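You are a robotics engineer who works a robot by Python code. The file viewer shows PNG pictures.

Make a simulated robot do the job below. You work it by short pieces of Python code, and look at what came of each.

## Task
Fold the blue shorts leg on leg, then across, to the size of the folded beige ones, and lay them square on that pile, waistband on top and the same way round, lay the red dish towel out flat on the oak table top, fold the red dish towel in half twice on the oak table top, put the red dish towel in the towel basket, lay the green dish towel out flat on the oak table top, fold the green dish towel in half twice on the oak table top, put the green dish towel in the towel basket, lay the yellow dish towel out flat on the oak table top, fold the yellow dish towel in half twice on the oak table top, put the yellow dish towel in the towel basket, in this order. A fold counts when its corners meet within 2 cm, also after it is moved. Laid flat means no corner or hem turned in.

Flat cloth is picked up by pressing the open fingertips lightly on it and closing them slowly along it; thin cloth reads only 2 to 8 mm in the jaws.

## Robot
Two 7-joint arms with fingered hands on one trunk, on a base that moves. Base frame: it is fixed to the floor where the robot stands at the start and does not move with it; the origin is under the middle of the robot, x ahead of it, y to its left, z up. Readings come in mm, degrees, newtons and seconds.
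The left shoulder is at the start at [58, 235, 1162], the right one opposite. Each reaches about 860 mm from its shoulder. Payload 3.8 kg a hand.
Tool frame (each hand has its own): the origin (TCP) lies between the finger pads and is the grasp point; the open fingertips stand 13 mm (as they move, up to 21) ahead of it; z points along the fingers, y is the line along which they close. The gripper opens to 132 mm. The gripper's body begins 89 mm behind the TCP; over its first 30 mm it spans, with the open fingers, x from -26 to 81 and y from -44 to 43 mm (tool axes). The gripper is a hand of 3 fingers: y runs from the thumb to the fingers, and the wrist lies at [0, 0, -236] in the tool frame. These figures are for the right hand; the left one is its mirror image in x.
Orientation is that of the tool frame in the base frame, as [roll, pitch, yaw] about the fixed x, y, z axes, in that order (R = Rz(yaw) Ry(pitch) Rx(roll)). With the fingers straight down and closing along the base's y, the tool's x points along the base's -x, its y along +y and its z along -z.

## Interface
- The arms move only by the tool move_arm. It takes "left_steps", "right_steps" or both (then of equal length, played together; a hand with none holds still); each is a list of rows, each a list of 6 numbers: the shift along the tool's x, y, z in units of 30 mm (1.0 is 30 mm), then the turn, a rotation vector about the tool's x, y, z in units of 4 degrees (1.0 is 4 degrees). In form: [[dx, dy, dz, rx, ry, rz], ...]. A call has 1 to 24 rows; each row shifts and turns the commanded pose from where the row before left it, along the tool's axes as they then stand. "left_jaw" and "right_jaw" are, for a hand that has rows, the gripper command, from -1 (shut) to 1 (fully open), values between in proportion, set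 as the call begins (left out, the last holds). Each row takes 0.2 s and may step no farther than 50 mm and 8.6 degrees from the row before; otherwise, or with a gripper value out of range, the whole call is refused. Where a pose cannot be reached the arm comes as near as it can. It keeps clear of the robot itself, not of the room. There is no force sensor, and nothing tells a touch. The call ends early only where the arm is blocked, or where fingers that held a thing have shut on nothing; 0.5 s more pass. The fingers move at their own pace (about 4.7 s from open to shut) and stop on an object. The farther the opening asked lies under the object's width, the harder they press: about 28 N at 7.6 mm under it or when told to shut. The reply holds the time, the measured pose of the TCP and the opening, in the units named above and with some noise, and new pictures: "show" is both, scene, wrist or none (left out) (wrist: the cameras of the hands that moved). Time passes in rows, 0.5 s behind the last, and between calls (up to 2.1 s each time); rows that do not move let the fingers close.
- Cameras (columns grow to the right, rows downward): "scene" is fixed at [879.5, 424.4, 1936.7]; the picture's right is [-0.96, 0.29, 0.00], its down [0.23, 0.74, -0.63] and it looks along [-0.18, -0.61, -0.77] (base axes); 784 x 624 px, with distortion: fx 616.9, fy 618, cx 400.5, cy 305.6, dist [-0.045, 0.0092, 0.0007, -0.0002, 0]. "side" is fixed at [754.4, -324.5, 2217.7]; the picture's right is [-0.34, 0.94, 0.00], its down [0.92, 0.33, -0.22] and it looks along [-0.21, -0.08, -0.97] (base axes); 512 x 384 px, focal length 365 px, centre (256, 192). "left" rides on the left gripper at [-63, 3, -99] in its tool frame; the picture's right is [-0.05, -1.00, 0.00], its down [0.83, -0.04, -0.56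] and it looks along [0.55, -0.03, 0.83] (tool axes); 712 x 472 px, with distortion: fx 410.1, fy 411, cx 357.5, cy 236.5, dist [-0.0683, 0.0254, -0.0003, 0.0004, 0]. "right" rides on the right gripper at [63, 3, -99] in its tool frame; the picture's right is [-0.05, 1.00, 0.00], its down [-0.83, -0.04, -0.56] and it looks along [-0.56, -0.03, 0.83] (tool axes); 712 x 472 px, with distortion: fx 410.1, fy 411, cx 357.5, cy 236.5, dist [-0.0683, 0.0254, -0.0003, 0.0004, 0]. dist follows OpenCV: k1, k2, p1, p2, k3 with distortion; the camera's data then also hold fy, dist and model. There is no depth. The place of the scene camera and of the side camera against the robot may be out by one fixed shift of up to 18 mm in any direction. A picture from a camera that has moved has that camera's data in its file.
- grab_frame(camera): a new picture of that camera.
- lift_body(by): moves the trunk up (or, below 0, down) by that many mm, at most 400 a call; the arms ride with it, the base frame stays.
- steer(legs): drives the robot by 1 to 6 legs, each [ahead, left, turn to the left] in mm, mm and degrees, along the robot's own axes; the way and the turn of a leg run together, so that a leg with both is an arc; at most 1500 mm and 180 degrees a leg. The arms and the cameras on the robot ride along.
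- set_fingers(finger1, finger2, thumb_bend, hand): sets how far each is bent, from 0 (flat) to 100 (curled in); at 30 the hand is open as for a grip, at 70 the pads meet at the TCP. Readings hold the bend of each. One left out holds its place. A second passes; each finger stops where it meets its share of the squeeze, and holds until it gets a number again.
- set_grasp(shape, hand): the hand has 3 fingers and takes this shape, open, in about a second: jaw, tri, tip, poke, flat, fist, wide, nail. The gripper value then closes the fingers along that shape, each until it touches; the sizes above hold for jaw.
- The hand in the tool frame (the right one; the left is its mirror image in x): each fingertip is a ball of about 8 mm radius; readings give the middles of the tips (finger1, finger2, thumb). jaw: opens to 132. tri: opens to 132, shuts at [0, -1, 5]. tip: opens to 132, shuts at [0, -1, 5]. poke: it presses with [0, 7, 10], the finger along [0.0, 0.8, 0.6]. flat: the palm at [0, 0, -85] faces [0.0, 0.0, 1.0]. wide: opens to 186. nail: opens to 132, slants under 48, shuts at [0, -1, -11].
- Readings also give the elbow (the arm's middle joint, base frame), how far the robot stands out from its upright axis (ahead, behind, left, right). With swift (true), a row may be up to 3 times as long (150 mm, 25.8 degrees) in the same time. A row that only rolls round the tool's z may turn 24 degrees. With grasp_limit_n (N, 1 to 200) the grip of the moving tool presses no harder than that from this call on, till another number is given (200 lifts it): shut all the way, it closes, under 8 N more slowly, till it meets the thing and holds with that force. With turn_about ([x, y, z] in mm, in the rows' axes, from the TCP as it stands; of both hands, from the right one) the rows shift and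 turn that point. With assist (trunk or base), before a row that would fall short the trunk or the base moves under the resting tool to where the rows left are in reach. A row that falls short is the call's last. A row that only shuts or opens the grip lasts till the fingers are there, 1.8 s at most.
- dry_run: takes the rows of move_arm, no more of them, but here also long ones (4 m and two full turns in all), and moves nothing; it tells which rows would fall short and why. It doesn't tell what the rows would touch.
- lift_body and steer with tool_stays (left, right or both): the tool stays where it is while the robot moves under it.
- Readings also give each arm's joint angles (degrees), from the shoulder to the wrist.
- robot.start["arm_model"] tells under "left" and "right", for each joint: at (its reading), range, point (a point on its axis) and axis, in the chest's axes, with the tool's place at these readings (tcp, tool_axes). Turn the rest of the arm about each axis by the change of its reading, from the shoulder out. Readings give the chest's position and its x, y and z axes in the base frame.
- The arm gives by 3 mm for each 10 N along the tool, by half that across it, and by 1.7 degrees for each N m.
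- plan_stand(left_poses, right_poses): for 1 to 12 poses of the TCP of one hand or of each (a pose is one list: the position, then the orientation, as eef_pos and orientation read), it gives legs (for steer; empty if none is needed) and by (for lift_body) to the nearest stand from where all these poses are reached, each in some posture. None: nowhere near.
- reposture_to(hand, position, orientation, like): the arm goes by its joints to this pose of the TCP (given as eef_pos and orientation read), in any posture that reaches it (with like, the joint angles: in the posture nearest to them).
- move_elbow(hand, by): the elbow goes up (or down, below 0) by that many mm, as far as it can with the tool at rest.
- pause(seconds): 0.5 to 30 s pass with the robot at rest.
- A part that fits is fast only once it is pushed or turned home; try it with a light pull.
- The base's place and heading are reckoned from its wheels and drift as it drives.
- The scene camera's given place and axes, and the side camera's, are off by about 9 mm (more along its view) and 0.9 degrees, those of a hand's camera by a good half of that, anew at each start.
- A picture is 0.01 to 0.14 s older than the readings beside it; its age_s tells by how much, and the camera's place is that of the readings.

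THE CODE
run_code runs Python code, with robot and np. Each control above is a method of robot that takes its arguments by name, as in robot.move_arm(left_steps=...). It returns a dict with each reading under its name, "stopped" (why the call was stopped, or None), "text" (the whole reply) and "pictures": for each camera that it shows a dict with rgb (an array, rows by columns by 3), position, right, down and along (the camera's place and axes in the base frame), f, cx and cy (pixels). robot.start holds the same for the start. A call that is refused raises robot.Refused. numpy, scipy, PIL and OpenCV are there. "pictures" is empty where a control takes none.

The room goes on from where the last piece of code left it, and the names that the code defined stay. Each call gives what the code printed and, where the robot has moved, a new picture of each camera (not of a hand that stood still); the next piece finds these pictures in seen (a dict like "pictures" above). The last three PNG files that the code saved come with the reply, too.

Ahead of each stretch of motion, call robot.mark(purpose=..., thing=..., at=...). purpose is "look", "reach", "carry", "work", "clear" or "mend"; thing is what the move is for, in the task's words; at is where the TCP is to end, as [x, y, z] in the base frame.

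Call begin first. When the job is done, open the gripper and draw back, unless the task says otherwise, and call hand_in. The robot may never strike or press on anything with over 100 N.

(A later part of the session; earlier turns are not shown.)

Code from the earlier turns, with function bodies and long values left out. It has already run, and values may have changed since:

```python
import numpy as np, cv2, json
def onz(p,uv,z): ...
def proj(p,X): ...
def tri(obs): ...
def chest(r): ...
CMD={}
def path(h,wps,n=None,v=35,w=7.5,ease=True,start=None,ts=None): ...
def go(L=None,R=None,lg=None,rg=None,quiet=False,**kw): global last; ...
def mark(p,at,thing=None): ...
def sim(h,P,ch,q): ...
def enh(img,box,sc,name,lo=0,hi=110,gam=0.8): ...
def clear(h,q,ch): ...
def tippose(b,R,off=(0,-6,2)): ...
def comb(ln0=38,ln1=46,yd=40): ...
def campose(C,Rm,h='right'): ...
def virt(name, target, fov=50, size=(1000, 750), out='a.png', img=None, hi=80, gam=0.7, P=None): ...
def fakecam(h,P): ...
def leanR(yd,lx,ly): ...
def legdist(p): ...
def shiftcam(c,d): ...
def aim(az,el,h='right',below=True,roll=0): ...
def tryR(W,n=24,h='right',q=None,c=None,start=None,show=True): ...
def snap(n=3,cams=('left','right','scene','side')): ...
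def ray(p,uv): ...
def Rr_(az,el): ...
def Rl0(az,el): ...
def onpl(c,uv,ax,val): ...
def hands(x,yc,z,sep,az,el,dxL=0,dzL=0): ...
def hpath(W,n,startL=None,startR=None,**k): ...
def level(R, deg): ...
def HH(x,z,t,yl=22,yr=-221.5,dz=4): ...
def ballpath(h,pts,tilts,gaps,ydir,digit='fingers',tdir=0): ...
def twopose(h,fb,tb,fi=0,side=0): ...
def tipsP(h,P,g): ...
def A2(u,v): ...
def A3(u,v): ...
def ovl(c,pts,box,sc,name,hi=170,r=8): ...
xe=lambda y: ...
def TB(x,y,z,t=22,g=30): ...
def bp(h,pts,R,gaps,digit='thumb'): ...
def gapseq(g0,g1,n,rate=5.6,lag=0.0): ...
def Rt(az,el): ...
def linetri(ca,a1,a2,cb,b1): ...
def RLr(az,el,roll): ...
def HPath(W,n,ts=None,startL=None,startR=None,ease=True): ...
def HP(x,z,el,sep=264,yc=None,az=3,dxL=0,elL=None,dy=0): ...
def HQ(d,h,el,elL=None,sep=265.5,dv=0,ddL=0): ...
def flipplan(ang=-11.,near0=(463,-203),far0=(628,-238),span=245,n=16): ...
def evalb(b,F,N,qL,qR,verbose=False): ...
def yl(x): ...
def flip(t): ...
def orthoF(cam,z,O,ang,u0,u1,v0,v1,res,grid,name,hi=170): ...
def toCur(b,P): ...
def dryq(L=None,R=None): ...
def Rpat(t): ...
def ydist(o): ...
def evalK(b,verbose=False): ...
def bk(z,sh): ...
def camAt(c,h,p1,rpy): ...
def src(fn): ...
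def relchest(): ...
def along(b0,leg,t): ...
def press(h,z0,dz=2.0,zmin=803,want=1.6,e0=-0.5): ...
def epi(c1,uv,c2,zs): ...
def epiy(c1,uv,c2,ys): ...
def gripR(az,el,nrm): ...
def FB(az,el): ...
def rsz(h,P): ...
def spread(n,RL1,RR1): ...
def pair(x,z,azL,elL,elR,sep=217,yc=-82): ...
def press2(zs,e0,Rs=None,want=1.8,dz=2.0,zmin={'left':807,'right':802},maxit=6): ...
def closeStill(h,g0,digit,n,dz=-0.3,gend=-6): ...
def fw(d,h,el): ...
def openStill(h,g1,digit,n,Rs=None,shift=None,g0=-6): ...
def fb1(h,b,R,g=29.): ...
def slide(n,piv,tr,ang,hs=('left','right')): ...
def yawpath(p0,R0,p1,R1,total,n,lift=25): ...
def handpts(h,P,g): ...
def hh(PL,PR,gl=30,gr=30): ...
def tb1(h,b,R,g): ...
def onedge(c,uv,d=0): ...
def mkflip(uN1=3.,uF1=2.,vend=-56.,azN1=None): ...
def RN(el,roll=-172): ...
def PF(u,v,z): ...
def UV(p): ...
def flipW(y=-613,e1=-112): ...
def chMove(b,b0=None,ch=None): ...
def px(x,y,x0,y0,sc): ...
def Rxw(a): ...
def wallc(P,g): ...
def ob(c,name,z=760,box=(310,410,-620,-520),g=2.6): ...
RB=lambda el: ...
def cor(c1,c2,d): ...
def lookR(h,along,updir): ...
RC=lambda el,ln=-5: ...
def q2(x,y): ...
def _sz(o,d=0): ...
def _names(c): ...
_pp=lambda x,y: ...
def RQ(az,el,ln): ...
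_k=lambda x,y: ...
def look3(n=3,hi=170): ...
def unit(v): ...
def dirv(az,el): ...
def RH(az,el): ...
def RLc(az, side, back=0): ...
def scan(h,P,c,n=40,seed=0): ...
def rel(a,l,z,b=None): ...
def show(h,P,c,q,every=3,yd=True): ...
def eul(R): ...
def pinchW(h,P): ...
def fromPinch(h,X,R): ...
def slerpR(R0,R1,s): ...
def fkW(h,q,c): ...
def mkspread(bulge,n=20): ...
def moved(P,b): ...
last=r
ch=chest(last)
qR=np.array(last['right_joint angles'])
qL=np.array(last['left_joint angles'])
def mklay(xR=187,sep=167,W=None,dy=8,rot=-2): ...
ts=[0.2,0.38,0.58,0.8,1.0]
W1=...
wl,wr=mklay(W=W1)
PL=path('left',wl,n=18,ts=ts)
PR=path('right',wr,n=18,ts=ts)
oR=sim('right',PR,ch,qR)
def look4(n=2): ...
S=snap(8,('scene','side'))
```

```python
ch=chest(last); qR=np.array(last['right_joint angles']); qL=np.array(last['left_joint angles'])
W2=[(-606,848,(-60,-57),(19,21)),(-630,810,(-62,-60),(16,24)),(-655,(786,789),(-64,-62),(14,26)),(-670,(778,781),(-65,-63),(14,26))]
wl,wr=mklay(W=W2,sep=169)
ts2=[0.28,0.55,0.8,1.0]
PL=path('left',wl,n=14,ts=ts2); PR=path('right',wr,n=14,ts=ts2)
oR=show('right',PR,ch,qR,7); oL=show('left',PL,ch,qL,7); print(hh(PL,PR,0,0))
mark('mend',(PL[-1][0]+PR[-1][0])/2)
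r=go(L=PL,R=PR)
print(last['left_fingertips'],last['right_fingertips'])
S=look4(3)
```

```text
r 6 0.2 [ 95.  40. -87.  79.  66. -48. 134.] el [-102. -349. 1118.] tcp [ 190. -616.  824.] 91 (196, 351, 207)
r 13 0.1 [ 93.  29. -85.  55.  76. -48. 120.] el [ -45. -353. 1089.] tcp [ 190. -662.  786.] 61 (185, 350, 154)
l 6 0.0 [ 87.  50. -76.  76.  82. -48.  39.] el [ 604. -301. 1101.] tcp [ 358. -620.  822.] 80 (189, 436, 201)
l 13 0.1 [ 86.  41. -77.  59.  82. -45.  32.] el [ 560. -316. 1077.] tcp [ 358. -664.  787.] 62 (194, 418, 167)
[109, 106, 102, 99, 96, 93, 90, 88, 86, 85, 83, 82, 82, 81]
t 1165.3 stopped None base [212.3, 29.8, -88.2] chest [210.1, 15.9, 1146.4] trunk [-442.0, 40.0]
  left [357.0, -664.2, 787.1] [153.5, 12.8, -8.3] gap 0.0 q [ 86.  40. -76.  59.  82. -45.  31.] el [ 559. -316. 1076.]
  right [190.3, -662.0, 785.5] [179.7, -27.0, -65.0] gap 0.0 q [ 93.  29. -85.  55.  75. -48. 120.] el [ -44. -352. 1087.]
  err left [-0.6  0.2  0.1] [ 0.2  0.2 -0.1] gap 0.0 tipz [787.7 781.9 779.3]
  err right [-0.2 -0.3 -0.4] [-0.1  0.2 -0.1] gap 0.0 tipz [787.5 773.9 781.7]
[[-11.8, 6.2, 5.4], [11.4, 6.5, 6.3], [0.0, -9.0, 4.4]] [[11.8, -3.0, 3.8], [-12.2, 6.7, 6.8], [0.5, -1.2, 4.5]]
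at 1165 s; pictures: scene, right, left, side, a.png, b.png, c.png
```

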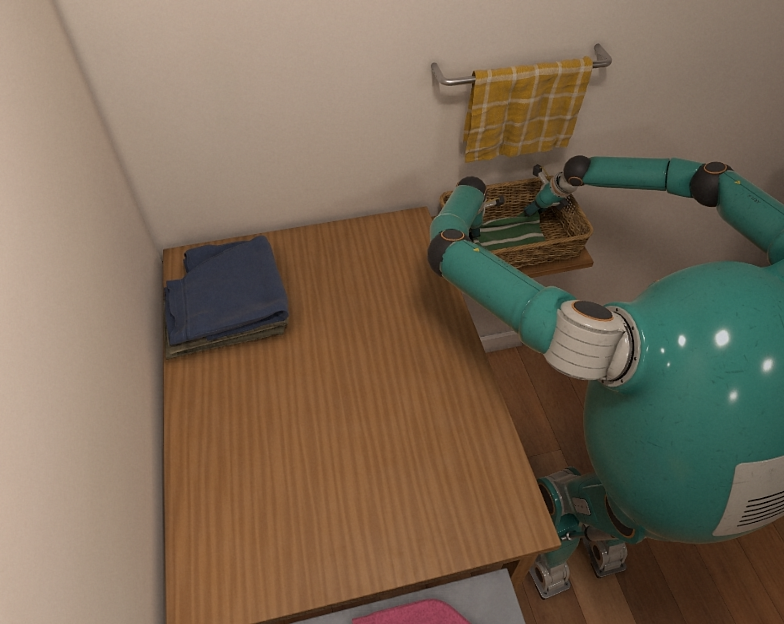

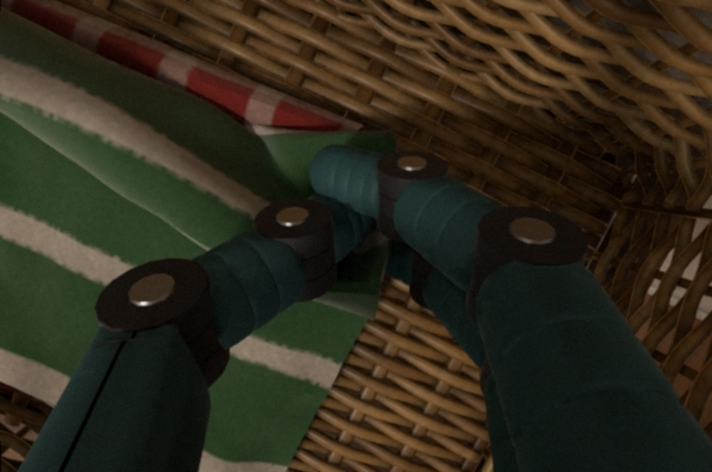

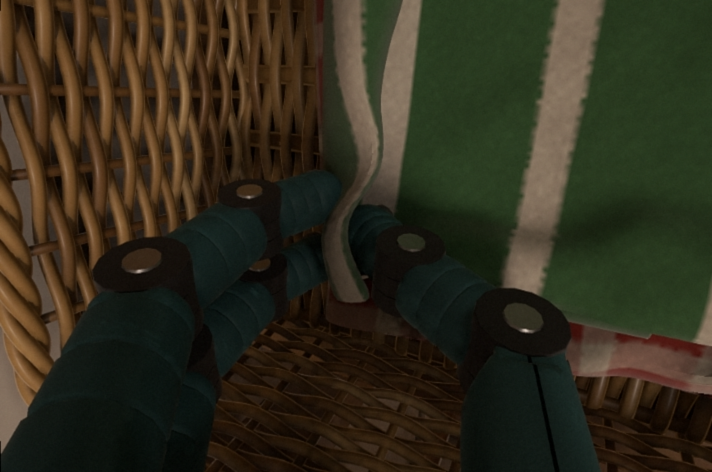

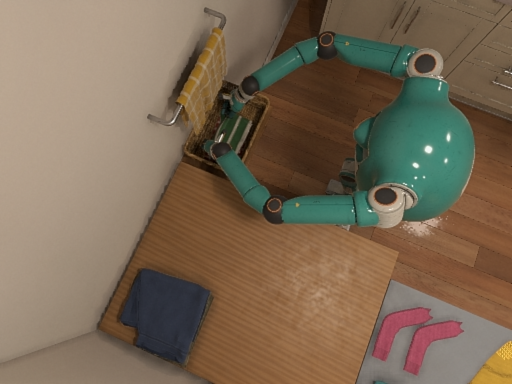

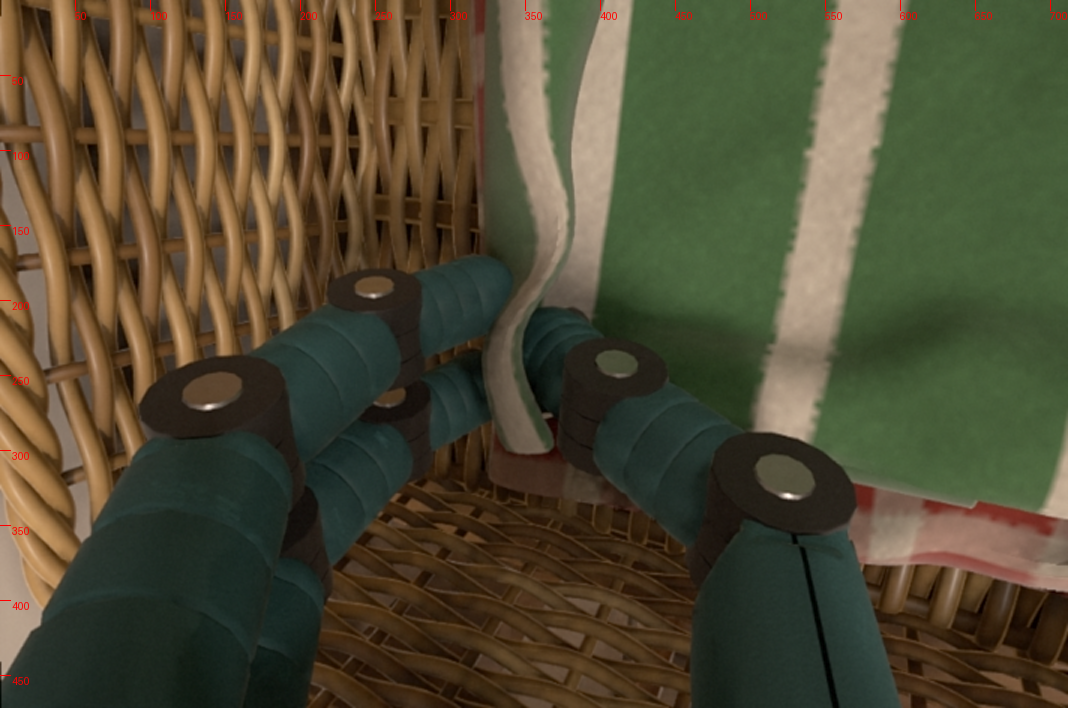

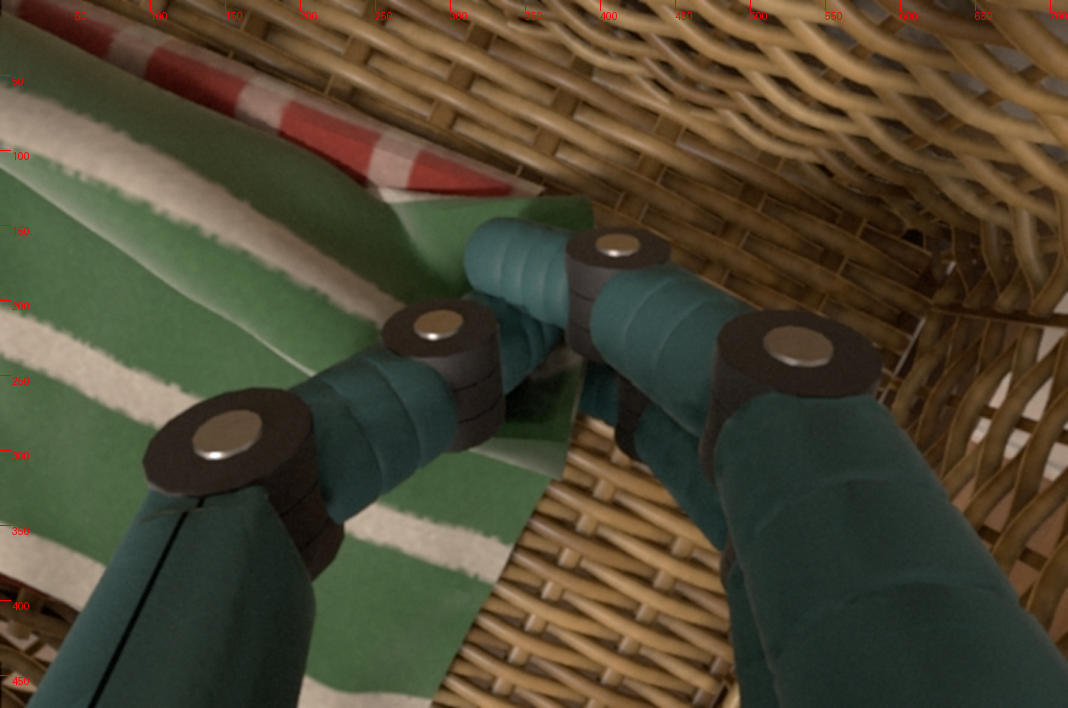

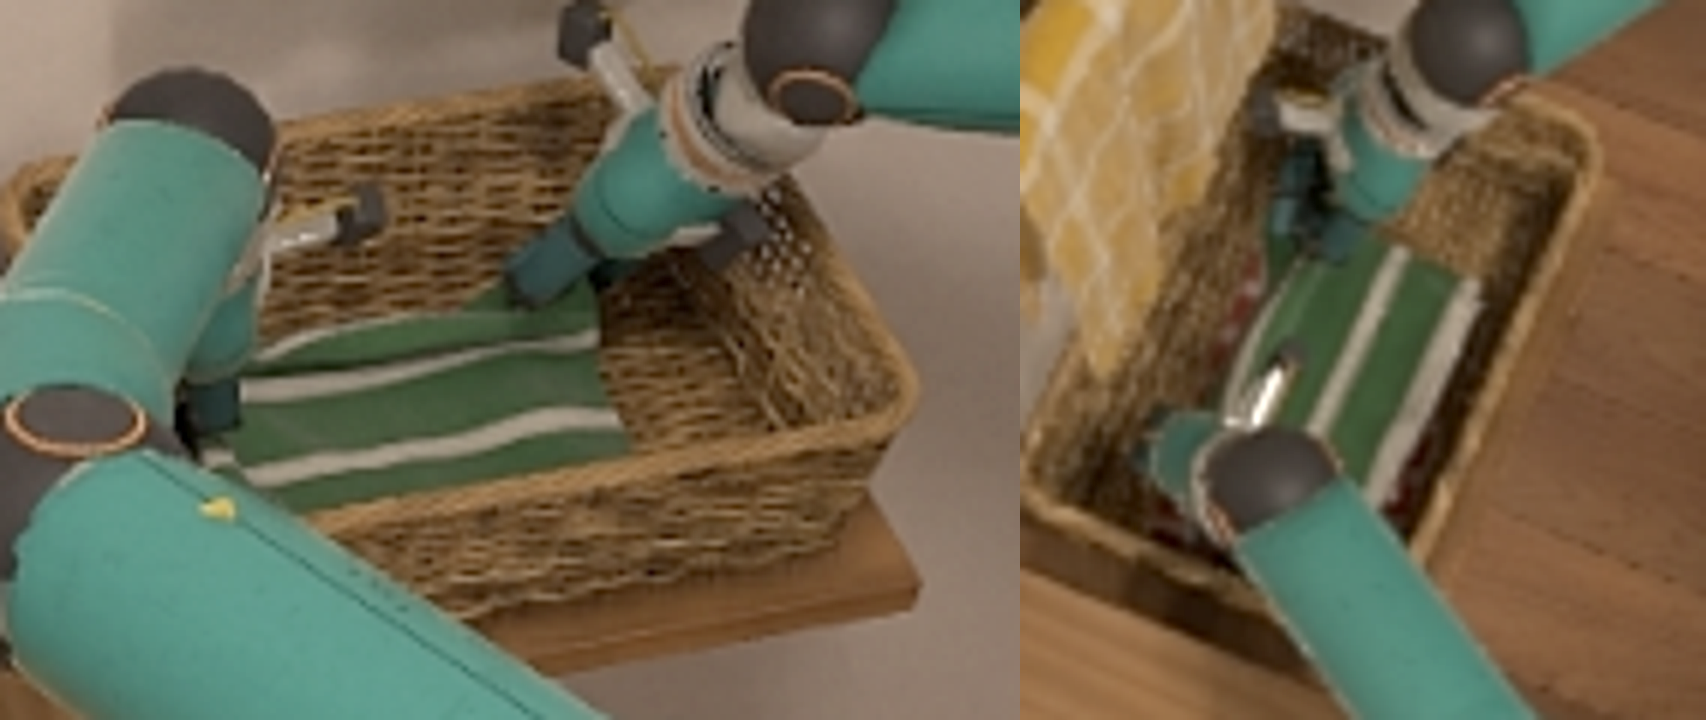

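```python
ch=chest(last); qR=np.array(last['right_joint angles']); qL=np.array(last['left_joint angles'])
aR=pinchW('right',CMD['right']); aL=pinchW('left',CMD['left']); print(aR,aL)
RR2=RH(-66,-65); RL2=RLc(-92,14,17)
PR=path('right',[fromPinch('right',aR+np.array([-2,-9,-4]),RR2)],n=4); PL=path('left',[fromPinch('left',aL+np.array([1,-6,-4]),RL2)],n=4)
oR=show('right',PR,ch,qR,7); oL=show('left',PL,ch,qL,7)
mark('mend',(PL[-1][0]+PR[-1][0])/2)
r=go(L=PL,R=PR,quiet=True)
pR,pL=CMD['right'][0],CMD['left'][0]
# open: left thumb about still, right fingers slide out from under the hem
PL=[(pL+RL2[:,1]*s*9,RL2) for s in (0.2,0.5,0.8,1,1)]
PR=[(pR+RR2[:,1]*s*11+np.array([0,0,s*1.5]),RR2) for s in (0.1,0.35,0.6,0.85,1)]
print(np.round(tipsP('left',PL[-1],14)),np.round(tipsP('right',PR[-1],20)))
mark('clear',(PL[-1][0]+PR[-1][0])/2)
r=go(L=PL,R=PR,lg=14,rg=20)
S=look4(2)
```

```text
[ 187. -660.  778.] [ 356.  -665.9  781. ]
r 3 0.2 [ 93.  25. -83.  47.  79. -50. 114.] el [ -25. -352. 1082.] tcp [ 189. -671.  782.] 48 (177, 352, 139)
l 3 0.1 [ 88.  31. -73.  39.  93. -56.  16.] el [ 507. -330. 1074.] tcp [ 359. -671.  783.] 32 (165, 402, 127)
  err left [-0.4  0.1  0.1] [-0.1 -0.1 -0.3] gap 0.0 tipz [782.8 776.7 776.6]
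  err right [ 0.3 -0.2  0.6] [-0.1 -0.1 -0.3] gap 0.0 tipz [784.  771.1 778.5]
[[ 345. -694.  788.]
 [ 368. -697.  783.]
 [ 358. -666.  777.]] [[ 168. -695.  784.]
 [ 159. -675.  774.]
 [ 196. -670.  779.]]
t 1167.6 stopped None base [212.3, 29.8, -88.2] chest [210.1, 15.9, 1146.4] trunk [-442.0, 40.0]
  left [358.0, -680.6, 785.2] [162.3, 13.2, -6.4] gap 13.7 q [ 89.  28. -72.  32.  94. -57.  12.] el [ 488. -333. 1074.]
  right [178.8, -675.8, 782.8] [179.9, -25.1, -66.3] gap 20.7 q [ 92.  26. -82.  46.  79. -50. 113.] el [ -29. -352. 1082.]
  err left [-0.2 -0.7 -0.6] [-0.2 -0.2 -0.2] gap 13.7 tipz [787.8 782.  776.9]
  err right [ 0.3 -0.3 -0.5] [-0.1  0.  -0.3] gap 20.7 tipz [783.  773.6 778.7]
at 1168 s; pictures: scene, right, left, side, a.png, b.png, c.png
```

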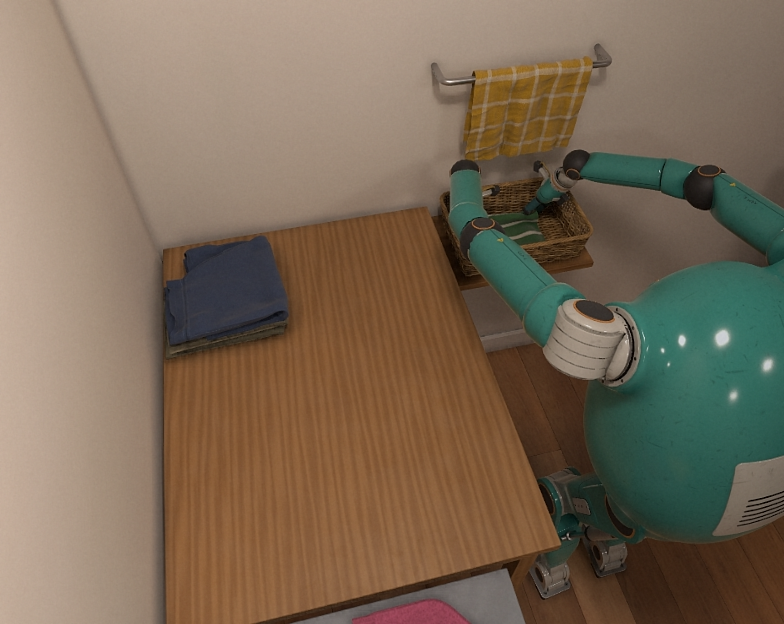

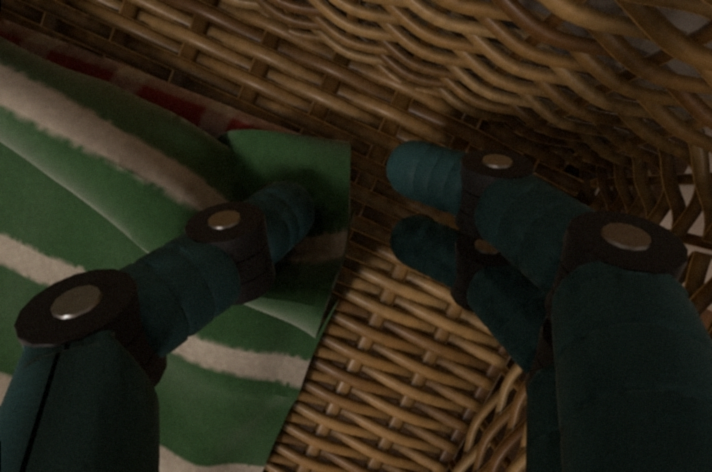

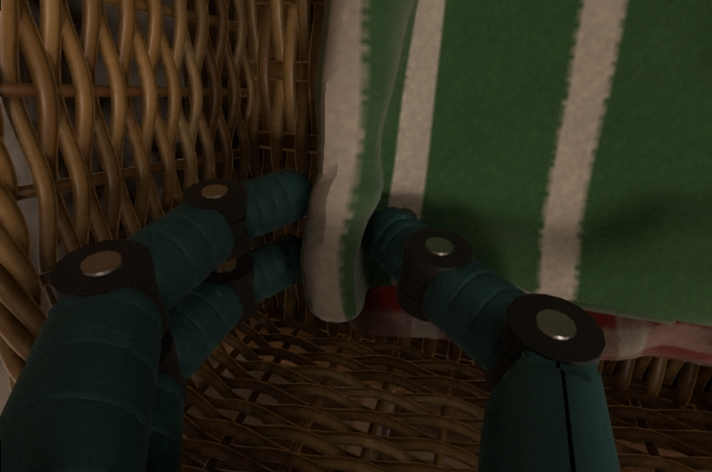

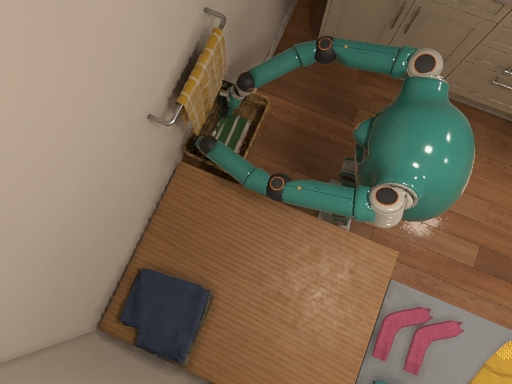

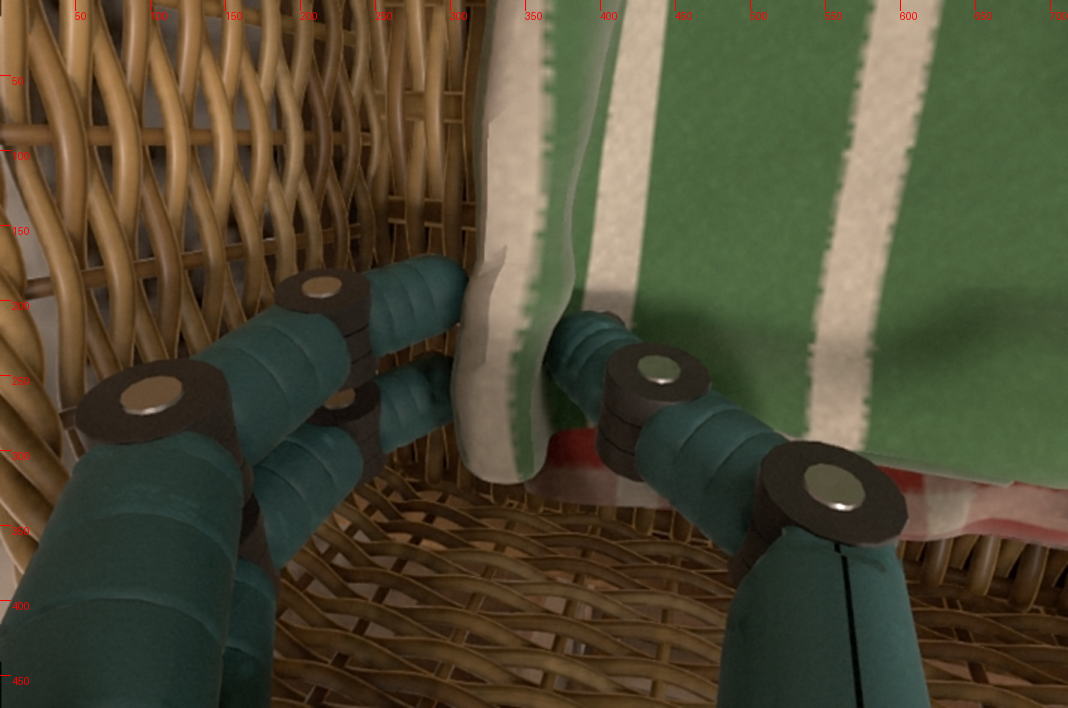

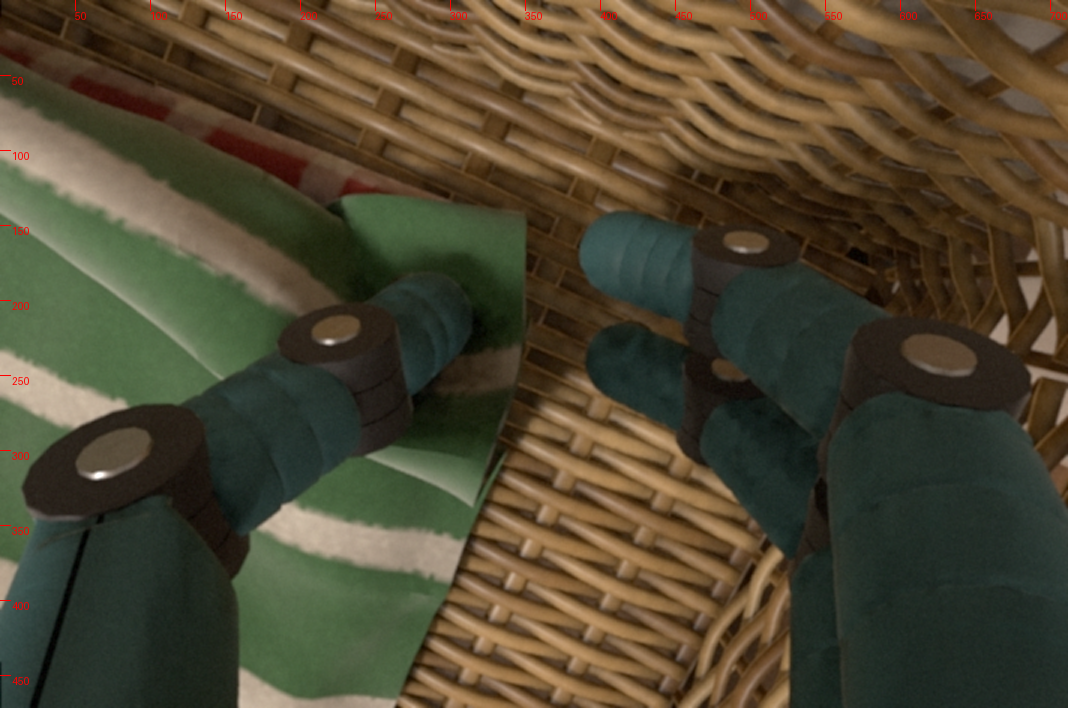

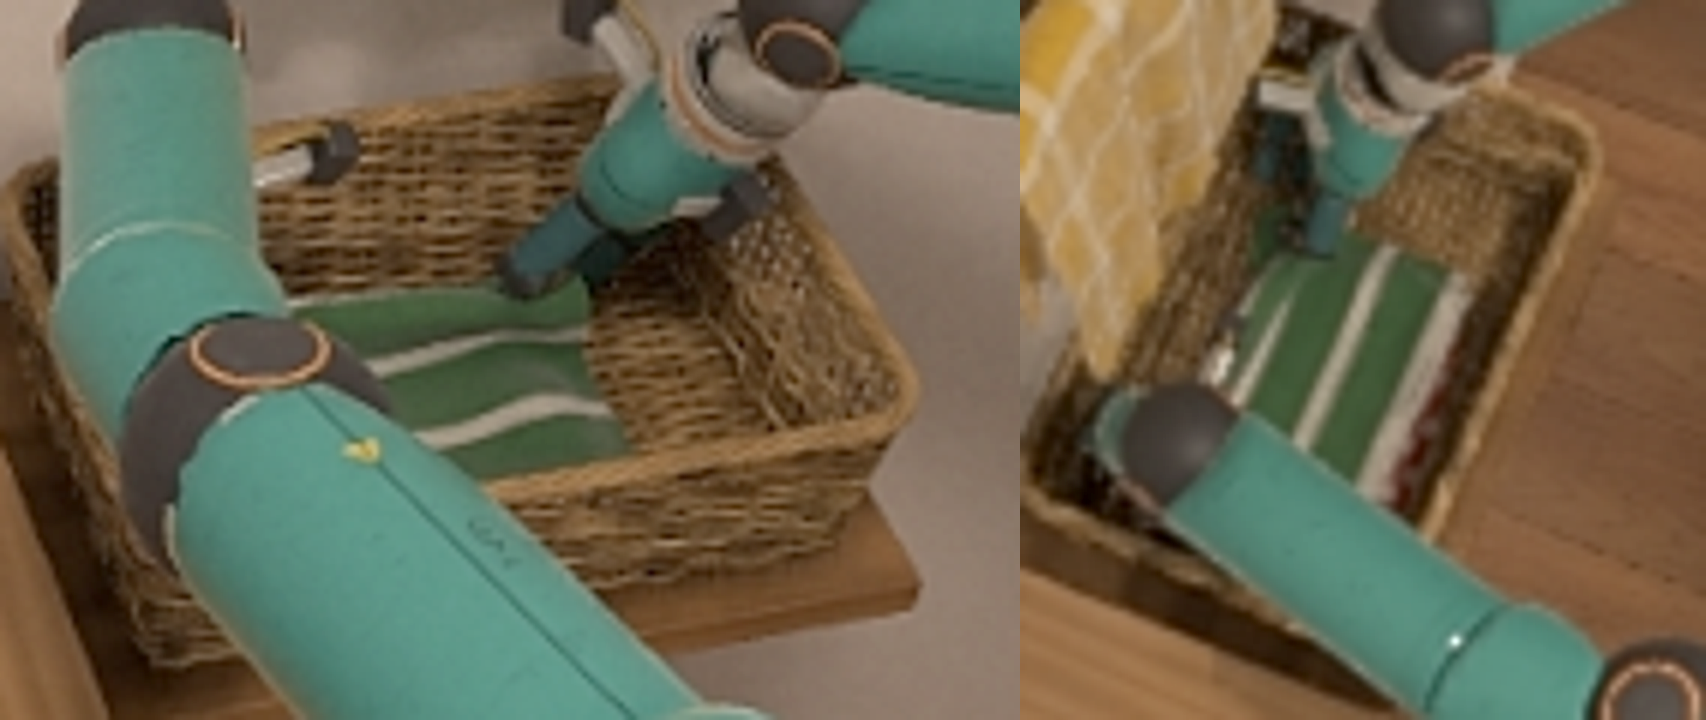

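```python
ch=chest(last); qR=np.array(last['right_joint angles']); qL=np.array(last['left_joint angles'])
pR,pL=CMD['right'][0],CMD['left'][0]
PL=path('left',[(pL-RL2[:,1]*5+np.array([0,0,6]),RL2),(pL+np.array([0,5,48]),RLc(-92,14,19)),(np.array([345,-630,885.]),RLc(-92,8,22))],n=9,ts=[0.25,0.6,1])
PR=path('right',[(pR+np.array([0,-2,10]),RR2),(pR+np.array([0,8,48]),RR2),(np.array([185,-600,865.]),RH(-70,-68))],n=9,ts=[0.25,0.6,1])
oR=show('right',PR,ch,qR,3); oL=show('left',PL,ch,qL,3); print(hh(PL,PR,24,40))
mark('clear',(PL[-1][0]+PR[-1][0])/2)
r=go(L=PL,R=PR,lg=26,rg=50)
S=look4(4); M1=S['right']; ML1=S['left']
```

```text
r 2 0.1 [ 94.  27. -82.  48.  80. -51. 113.] el [ -33. -353. 1090.] tcp [ 178. -677.  798.] 37 (160, 350, 132)
r 5 0.1 [ 97.  33. -82.  59.  79. -56. 120.] el [ -58. -356. 1119.] tcp [ 179. -660.  839.] 34 (135, 346, 147)
r 8 0.1 [100.  39. -84.  78.  75. -62. 137.] el [ -88. -353. 1145.] tcp [ 185. -600.  865.] 79 (157, 347, 202)
l 2 0.2 [ 89.  31. -72.  38.  92. -57.  16.] el [ 506. -331. 1079.] tcp [ 358. -675.  794.] 27 (154, 401, 124)
l 5 0.1 [ 92.  38. -74.  52.  89. -58.  26.] el [ 538. -329. 1108.] tcp [ 357. -672.  845.] 15 (121, 404, 136)
l 8 0.2 [ 96.  47. -78.  75.  80. -61.  46.] el [ 574. -319. 1143.] tcp [ 345. -630.  885.] 44 (134, 416, 187)
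[89, 87, 85, 86, 88, 86, 80, 69, 63]
t 1170.0 stopped None base [212.3, 29.8, -88.2] chest [210.3, 15.8, 1146.7] trunk [-442.0, 40.0]
  left [345.4, -630.0, 884.8] [157.8, 7.6, -4.9] gap 25.4 q [ 96.  47. -79.  75.  81. -60.  46.] el [ 575. -319. 1146.]
  right [185.0, -600.8, 864.7] [-179.9, -22.3, -70.0] gap 49.9 q [100.  40. -85.  79.  76. -61. 138.] el [ -88. -354. 1149.]
  err left [ 0.4  0.  -0.2] [0.  0.2 0.1] gap 25.4 tipz [889.2 886.2 872.3]
  err right [ 0.  -0.8 -0.3] [-0.3 -0.2  0. ] gap 49.9 tipz [864.9 855.4 860.8]
at 1171 s; pictures: scene, right, left, side, a.png, b.png, c.png
```

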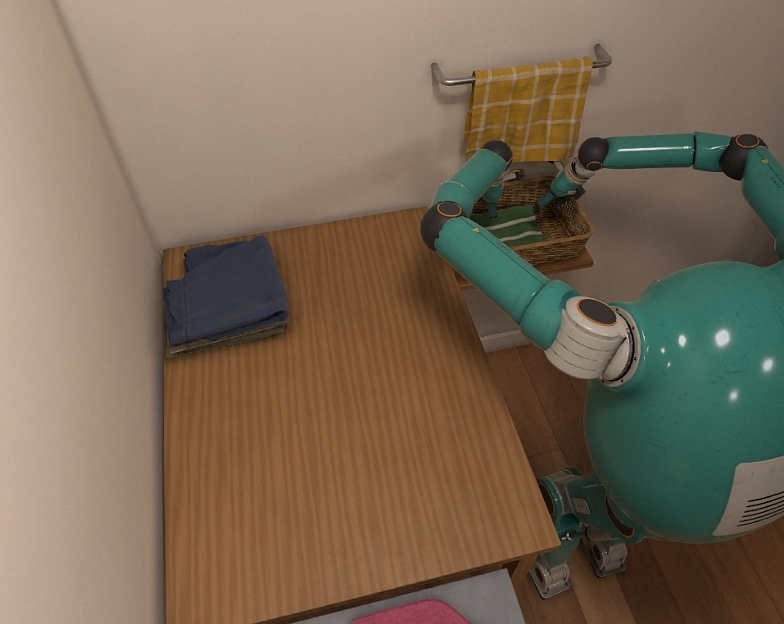

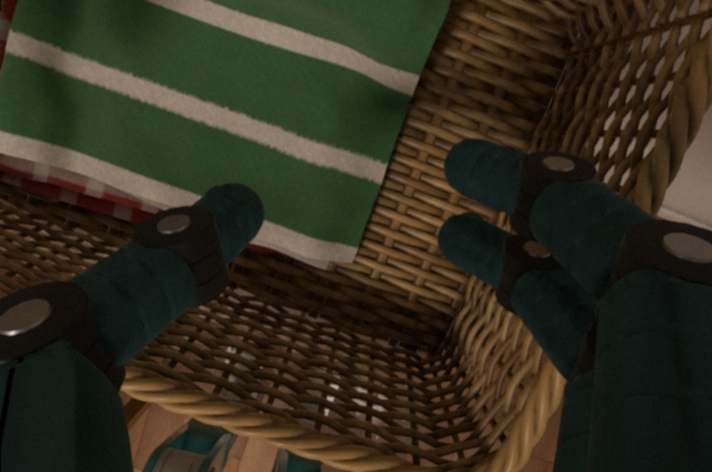

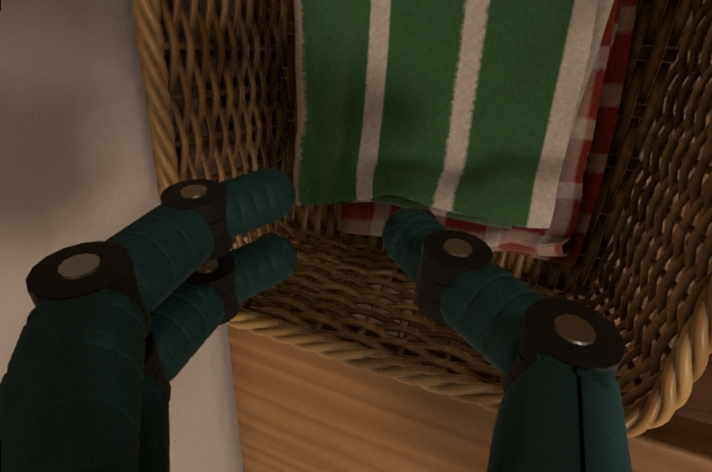

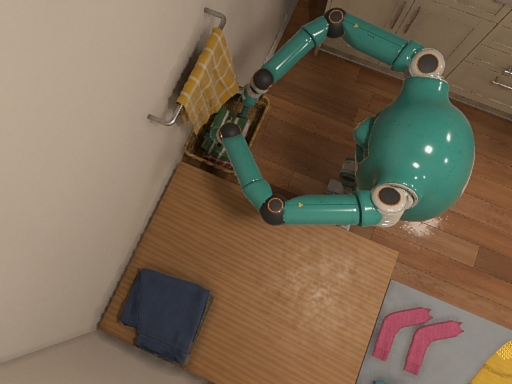

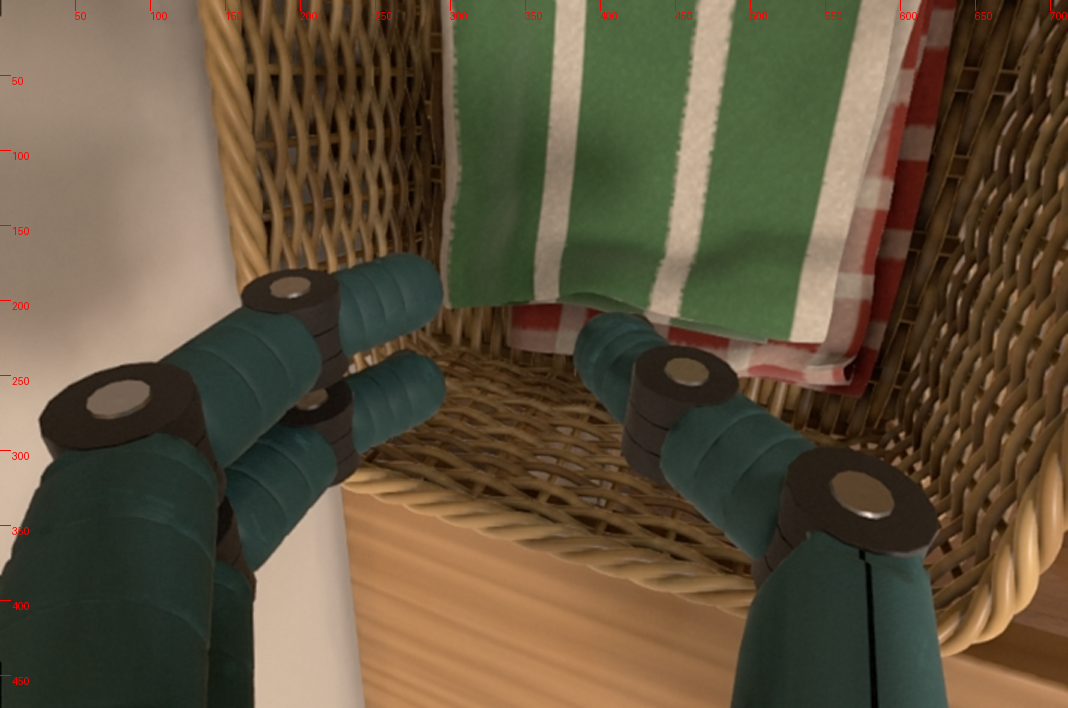

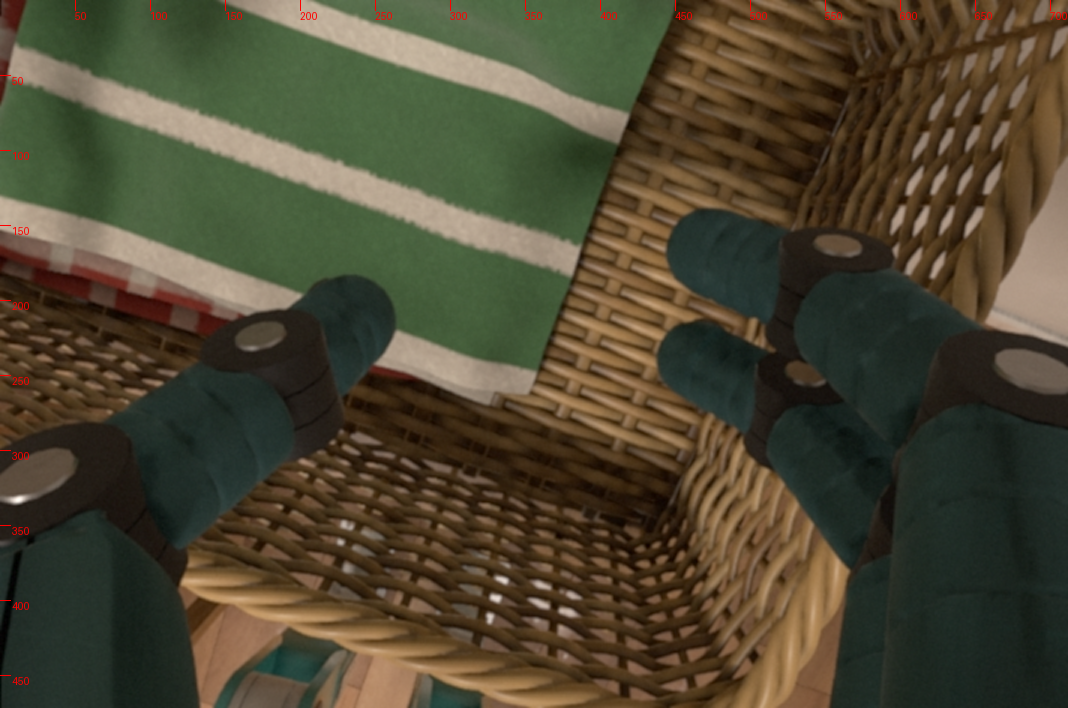

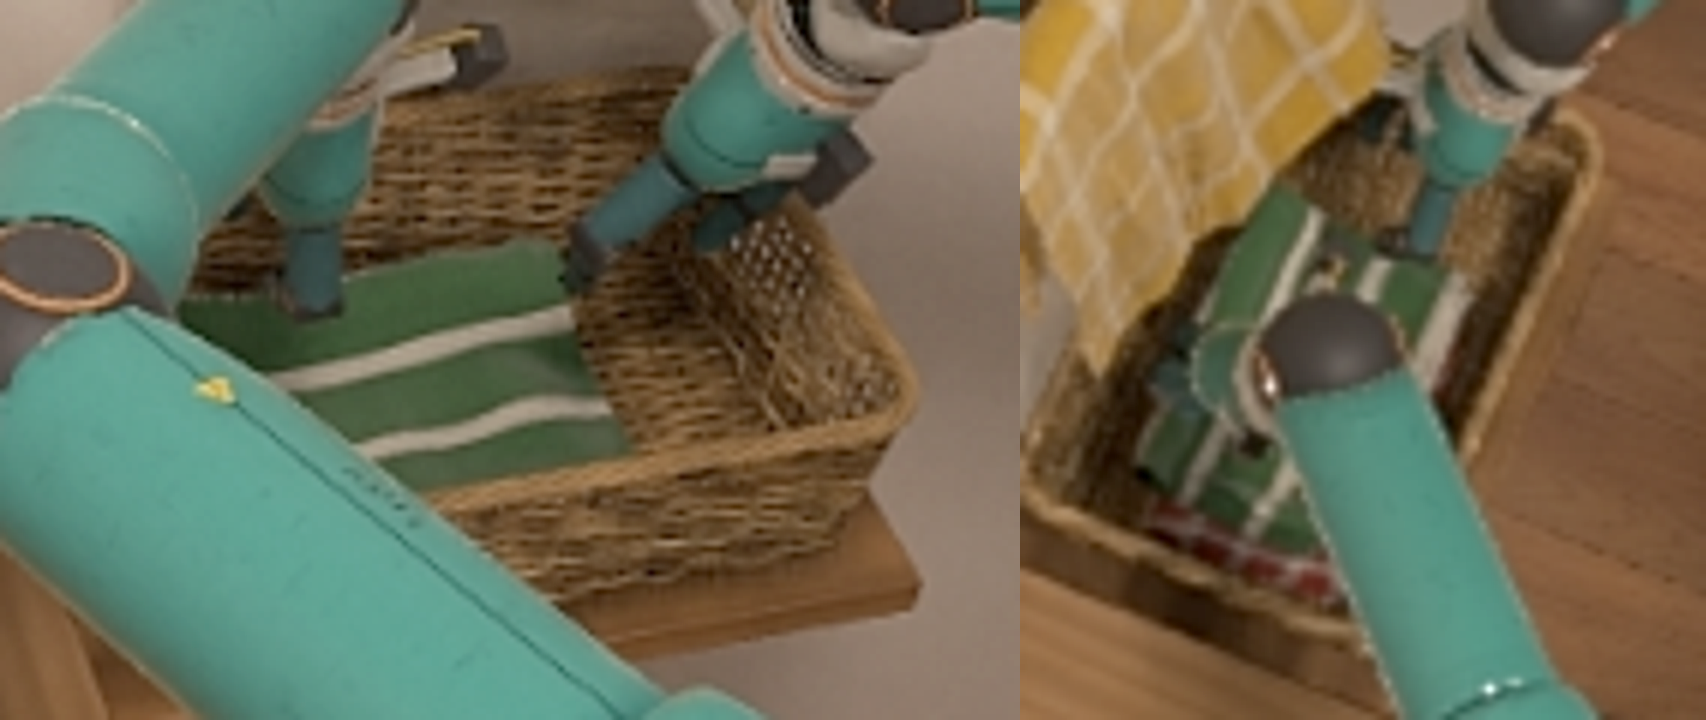

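```python
S=snap(6)
enh(S['scene']['rgb'],(450,50,630,220),6,'a.png',hi=220)
enh(S['side']['rgb'],(165,15,290,150),8,'b.png',hi=220)
enh(M1['rgb'],(240,180,420,300),6,'c.png',hi=130)
print(S['right']['position'], proj(S['scene'],S['right']['position']), proj(S['side'],S['right']['position']))
```

```text
[ 185.7 -619.   975.8] [549.5 168.8] [232.8  95. ]
at 1171 s; pictures: a.png, b.png, c.png
```

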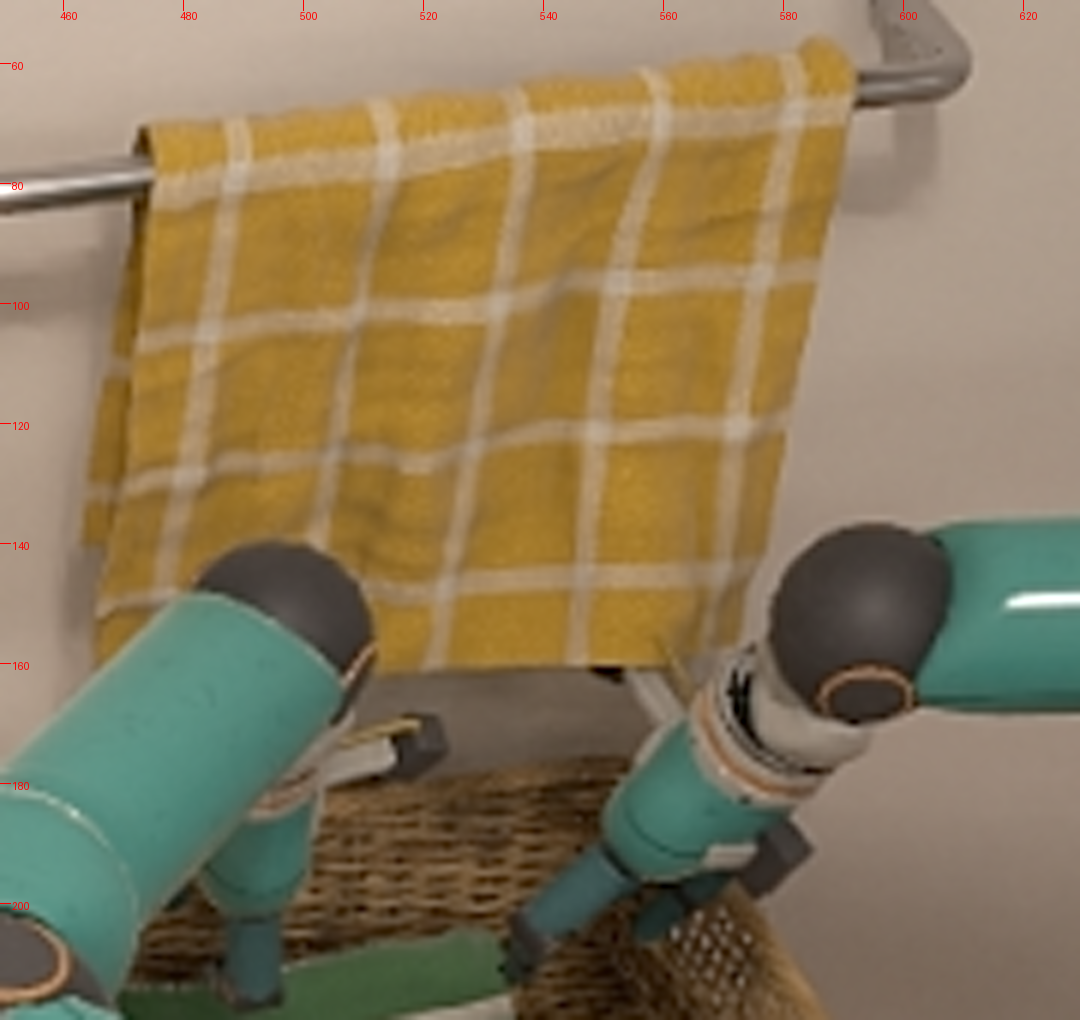

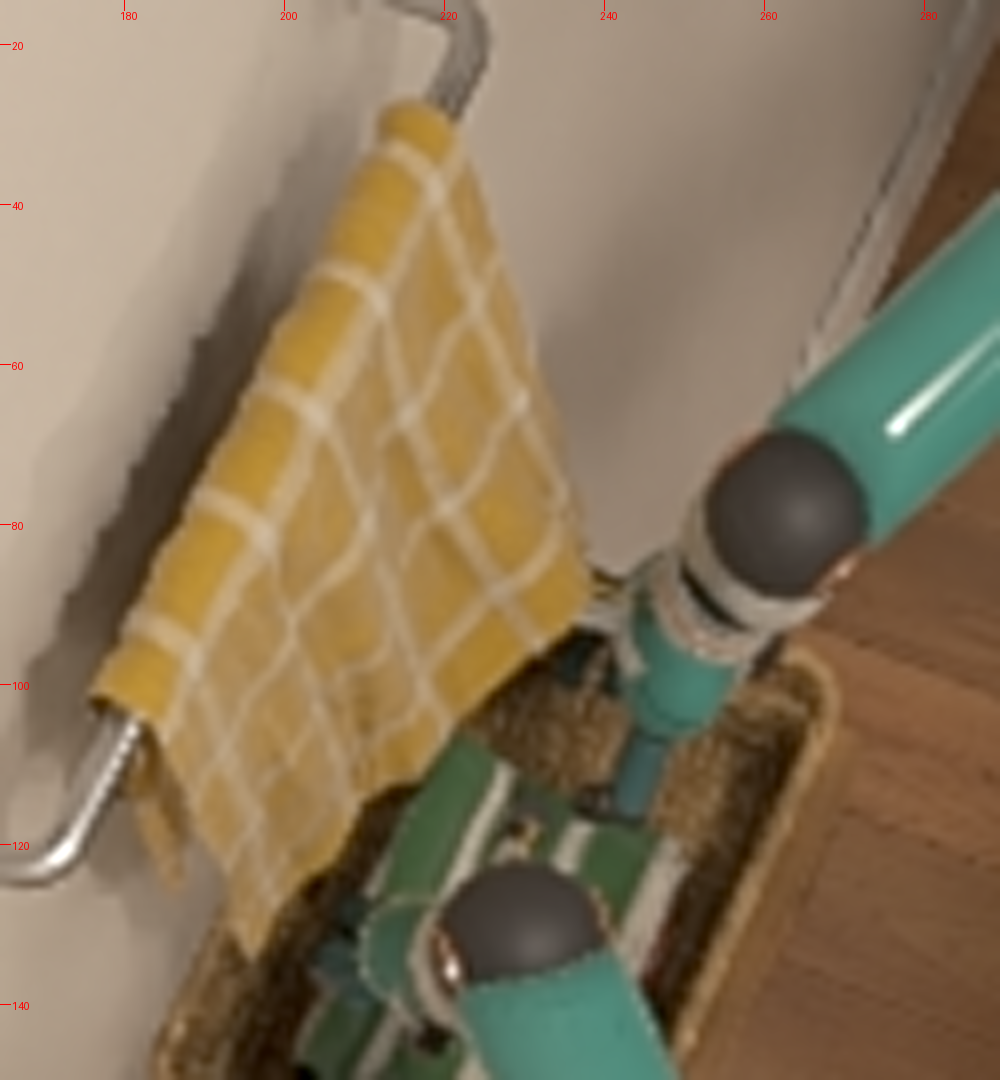

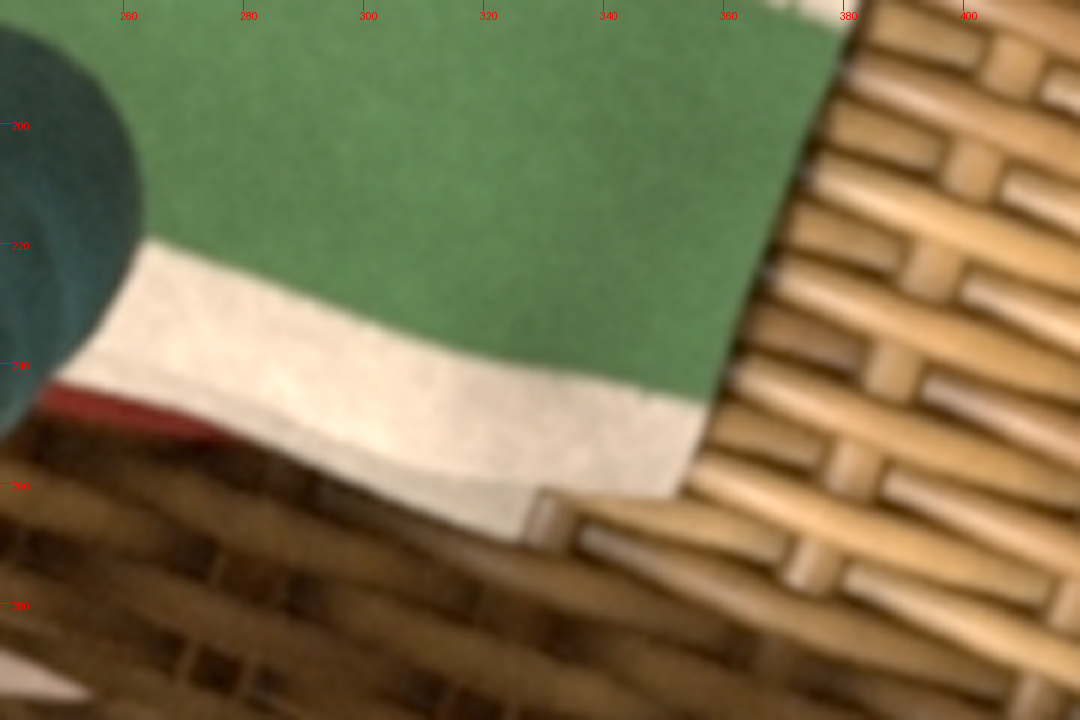

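```python
ch=chest(last); qR=np.array(last['right_joint angles'])
PR=path('right',[(np.array([184,-612,838.]),RH(-73,-62)),(np.array([180,-634,821.]),RH(-80,-53))],n=6)
oR=show('right',PR,ch,qR,3); print(hh([CMD['left']]*6,PR,26,50))
mark('mend',PR[-1][0],thing='yellow dish towel')
r=go(R=PR,rg=70)
r=robot.pause(seconds=1.0); last=r
S=snap(5); M2=S['right']
enh(M2['rgb'],(0,0,712,472),1.7,'a.png',hi=130)
enh(S['scene']['rgb'],(450,50,630,270),5,'b.png',hi=220)
ob(M2,'c.png',z=756,box=(130,290,-730,-520),g=2.2)
```

```text
r 2 0.1 [ 97.  39. -88.  80.  62. -55. 151.] el [ -90. -352. 1128.] tcp [ 183. -616.  833.] 88 (195, 348, 216)
r 5 0.1 [ 94.  37. -87.  80.  49. -55. 163.] el [ -88. -350. 1107.] tcp [ 180. -634.  821.] 92 (220, 350, 225)
[65, 71, 75, 80, 83, 84]
t 1172.4 stopped None base [212.3, 29.8, -88.2] chest [210.2, 15.3, 1145.8] trunk [-442.0, 40.0]
  left [345.3, -630.0, 885.3] [157.8, 7.6, -5.0] gap 25.4 q [ 97.  47. -79.  75.  81. -60.  46.] el [ 575. -320. 1145.]
  right [180.1, -634.8, 821.5] [-179.9, -36.9, -80.2] gap 69.0 q [ 93.  37. -86.  80.  48. -56. 162.] el [ -89. -349. 1101.]
  err right [ 0.1 -0.8  0.5] [ 0.1 -0.1 -0.1] gap 69.0 tipz [825.  810.7 818.1]
at 1174 s; pictures: scene, right, side, a.png, b.png, c.png
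```

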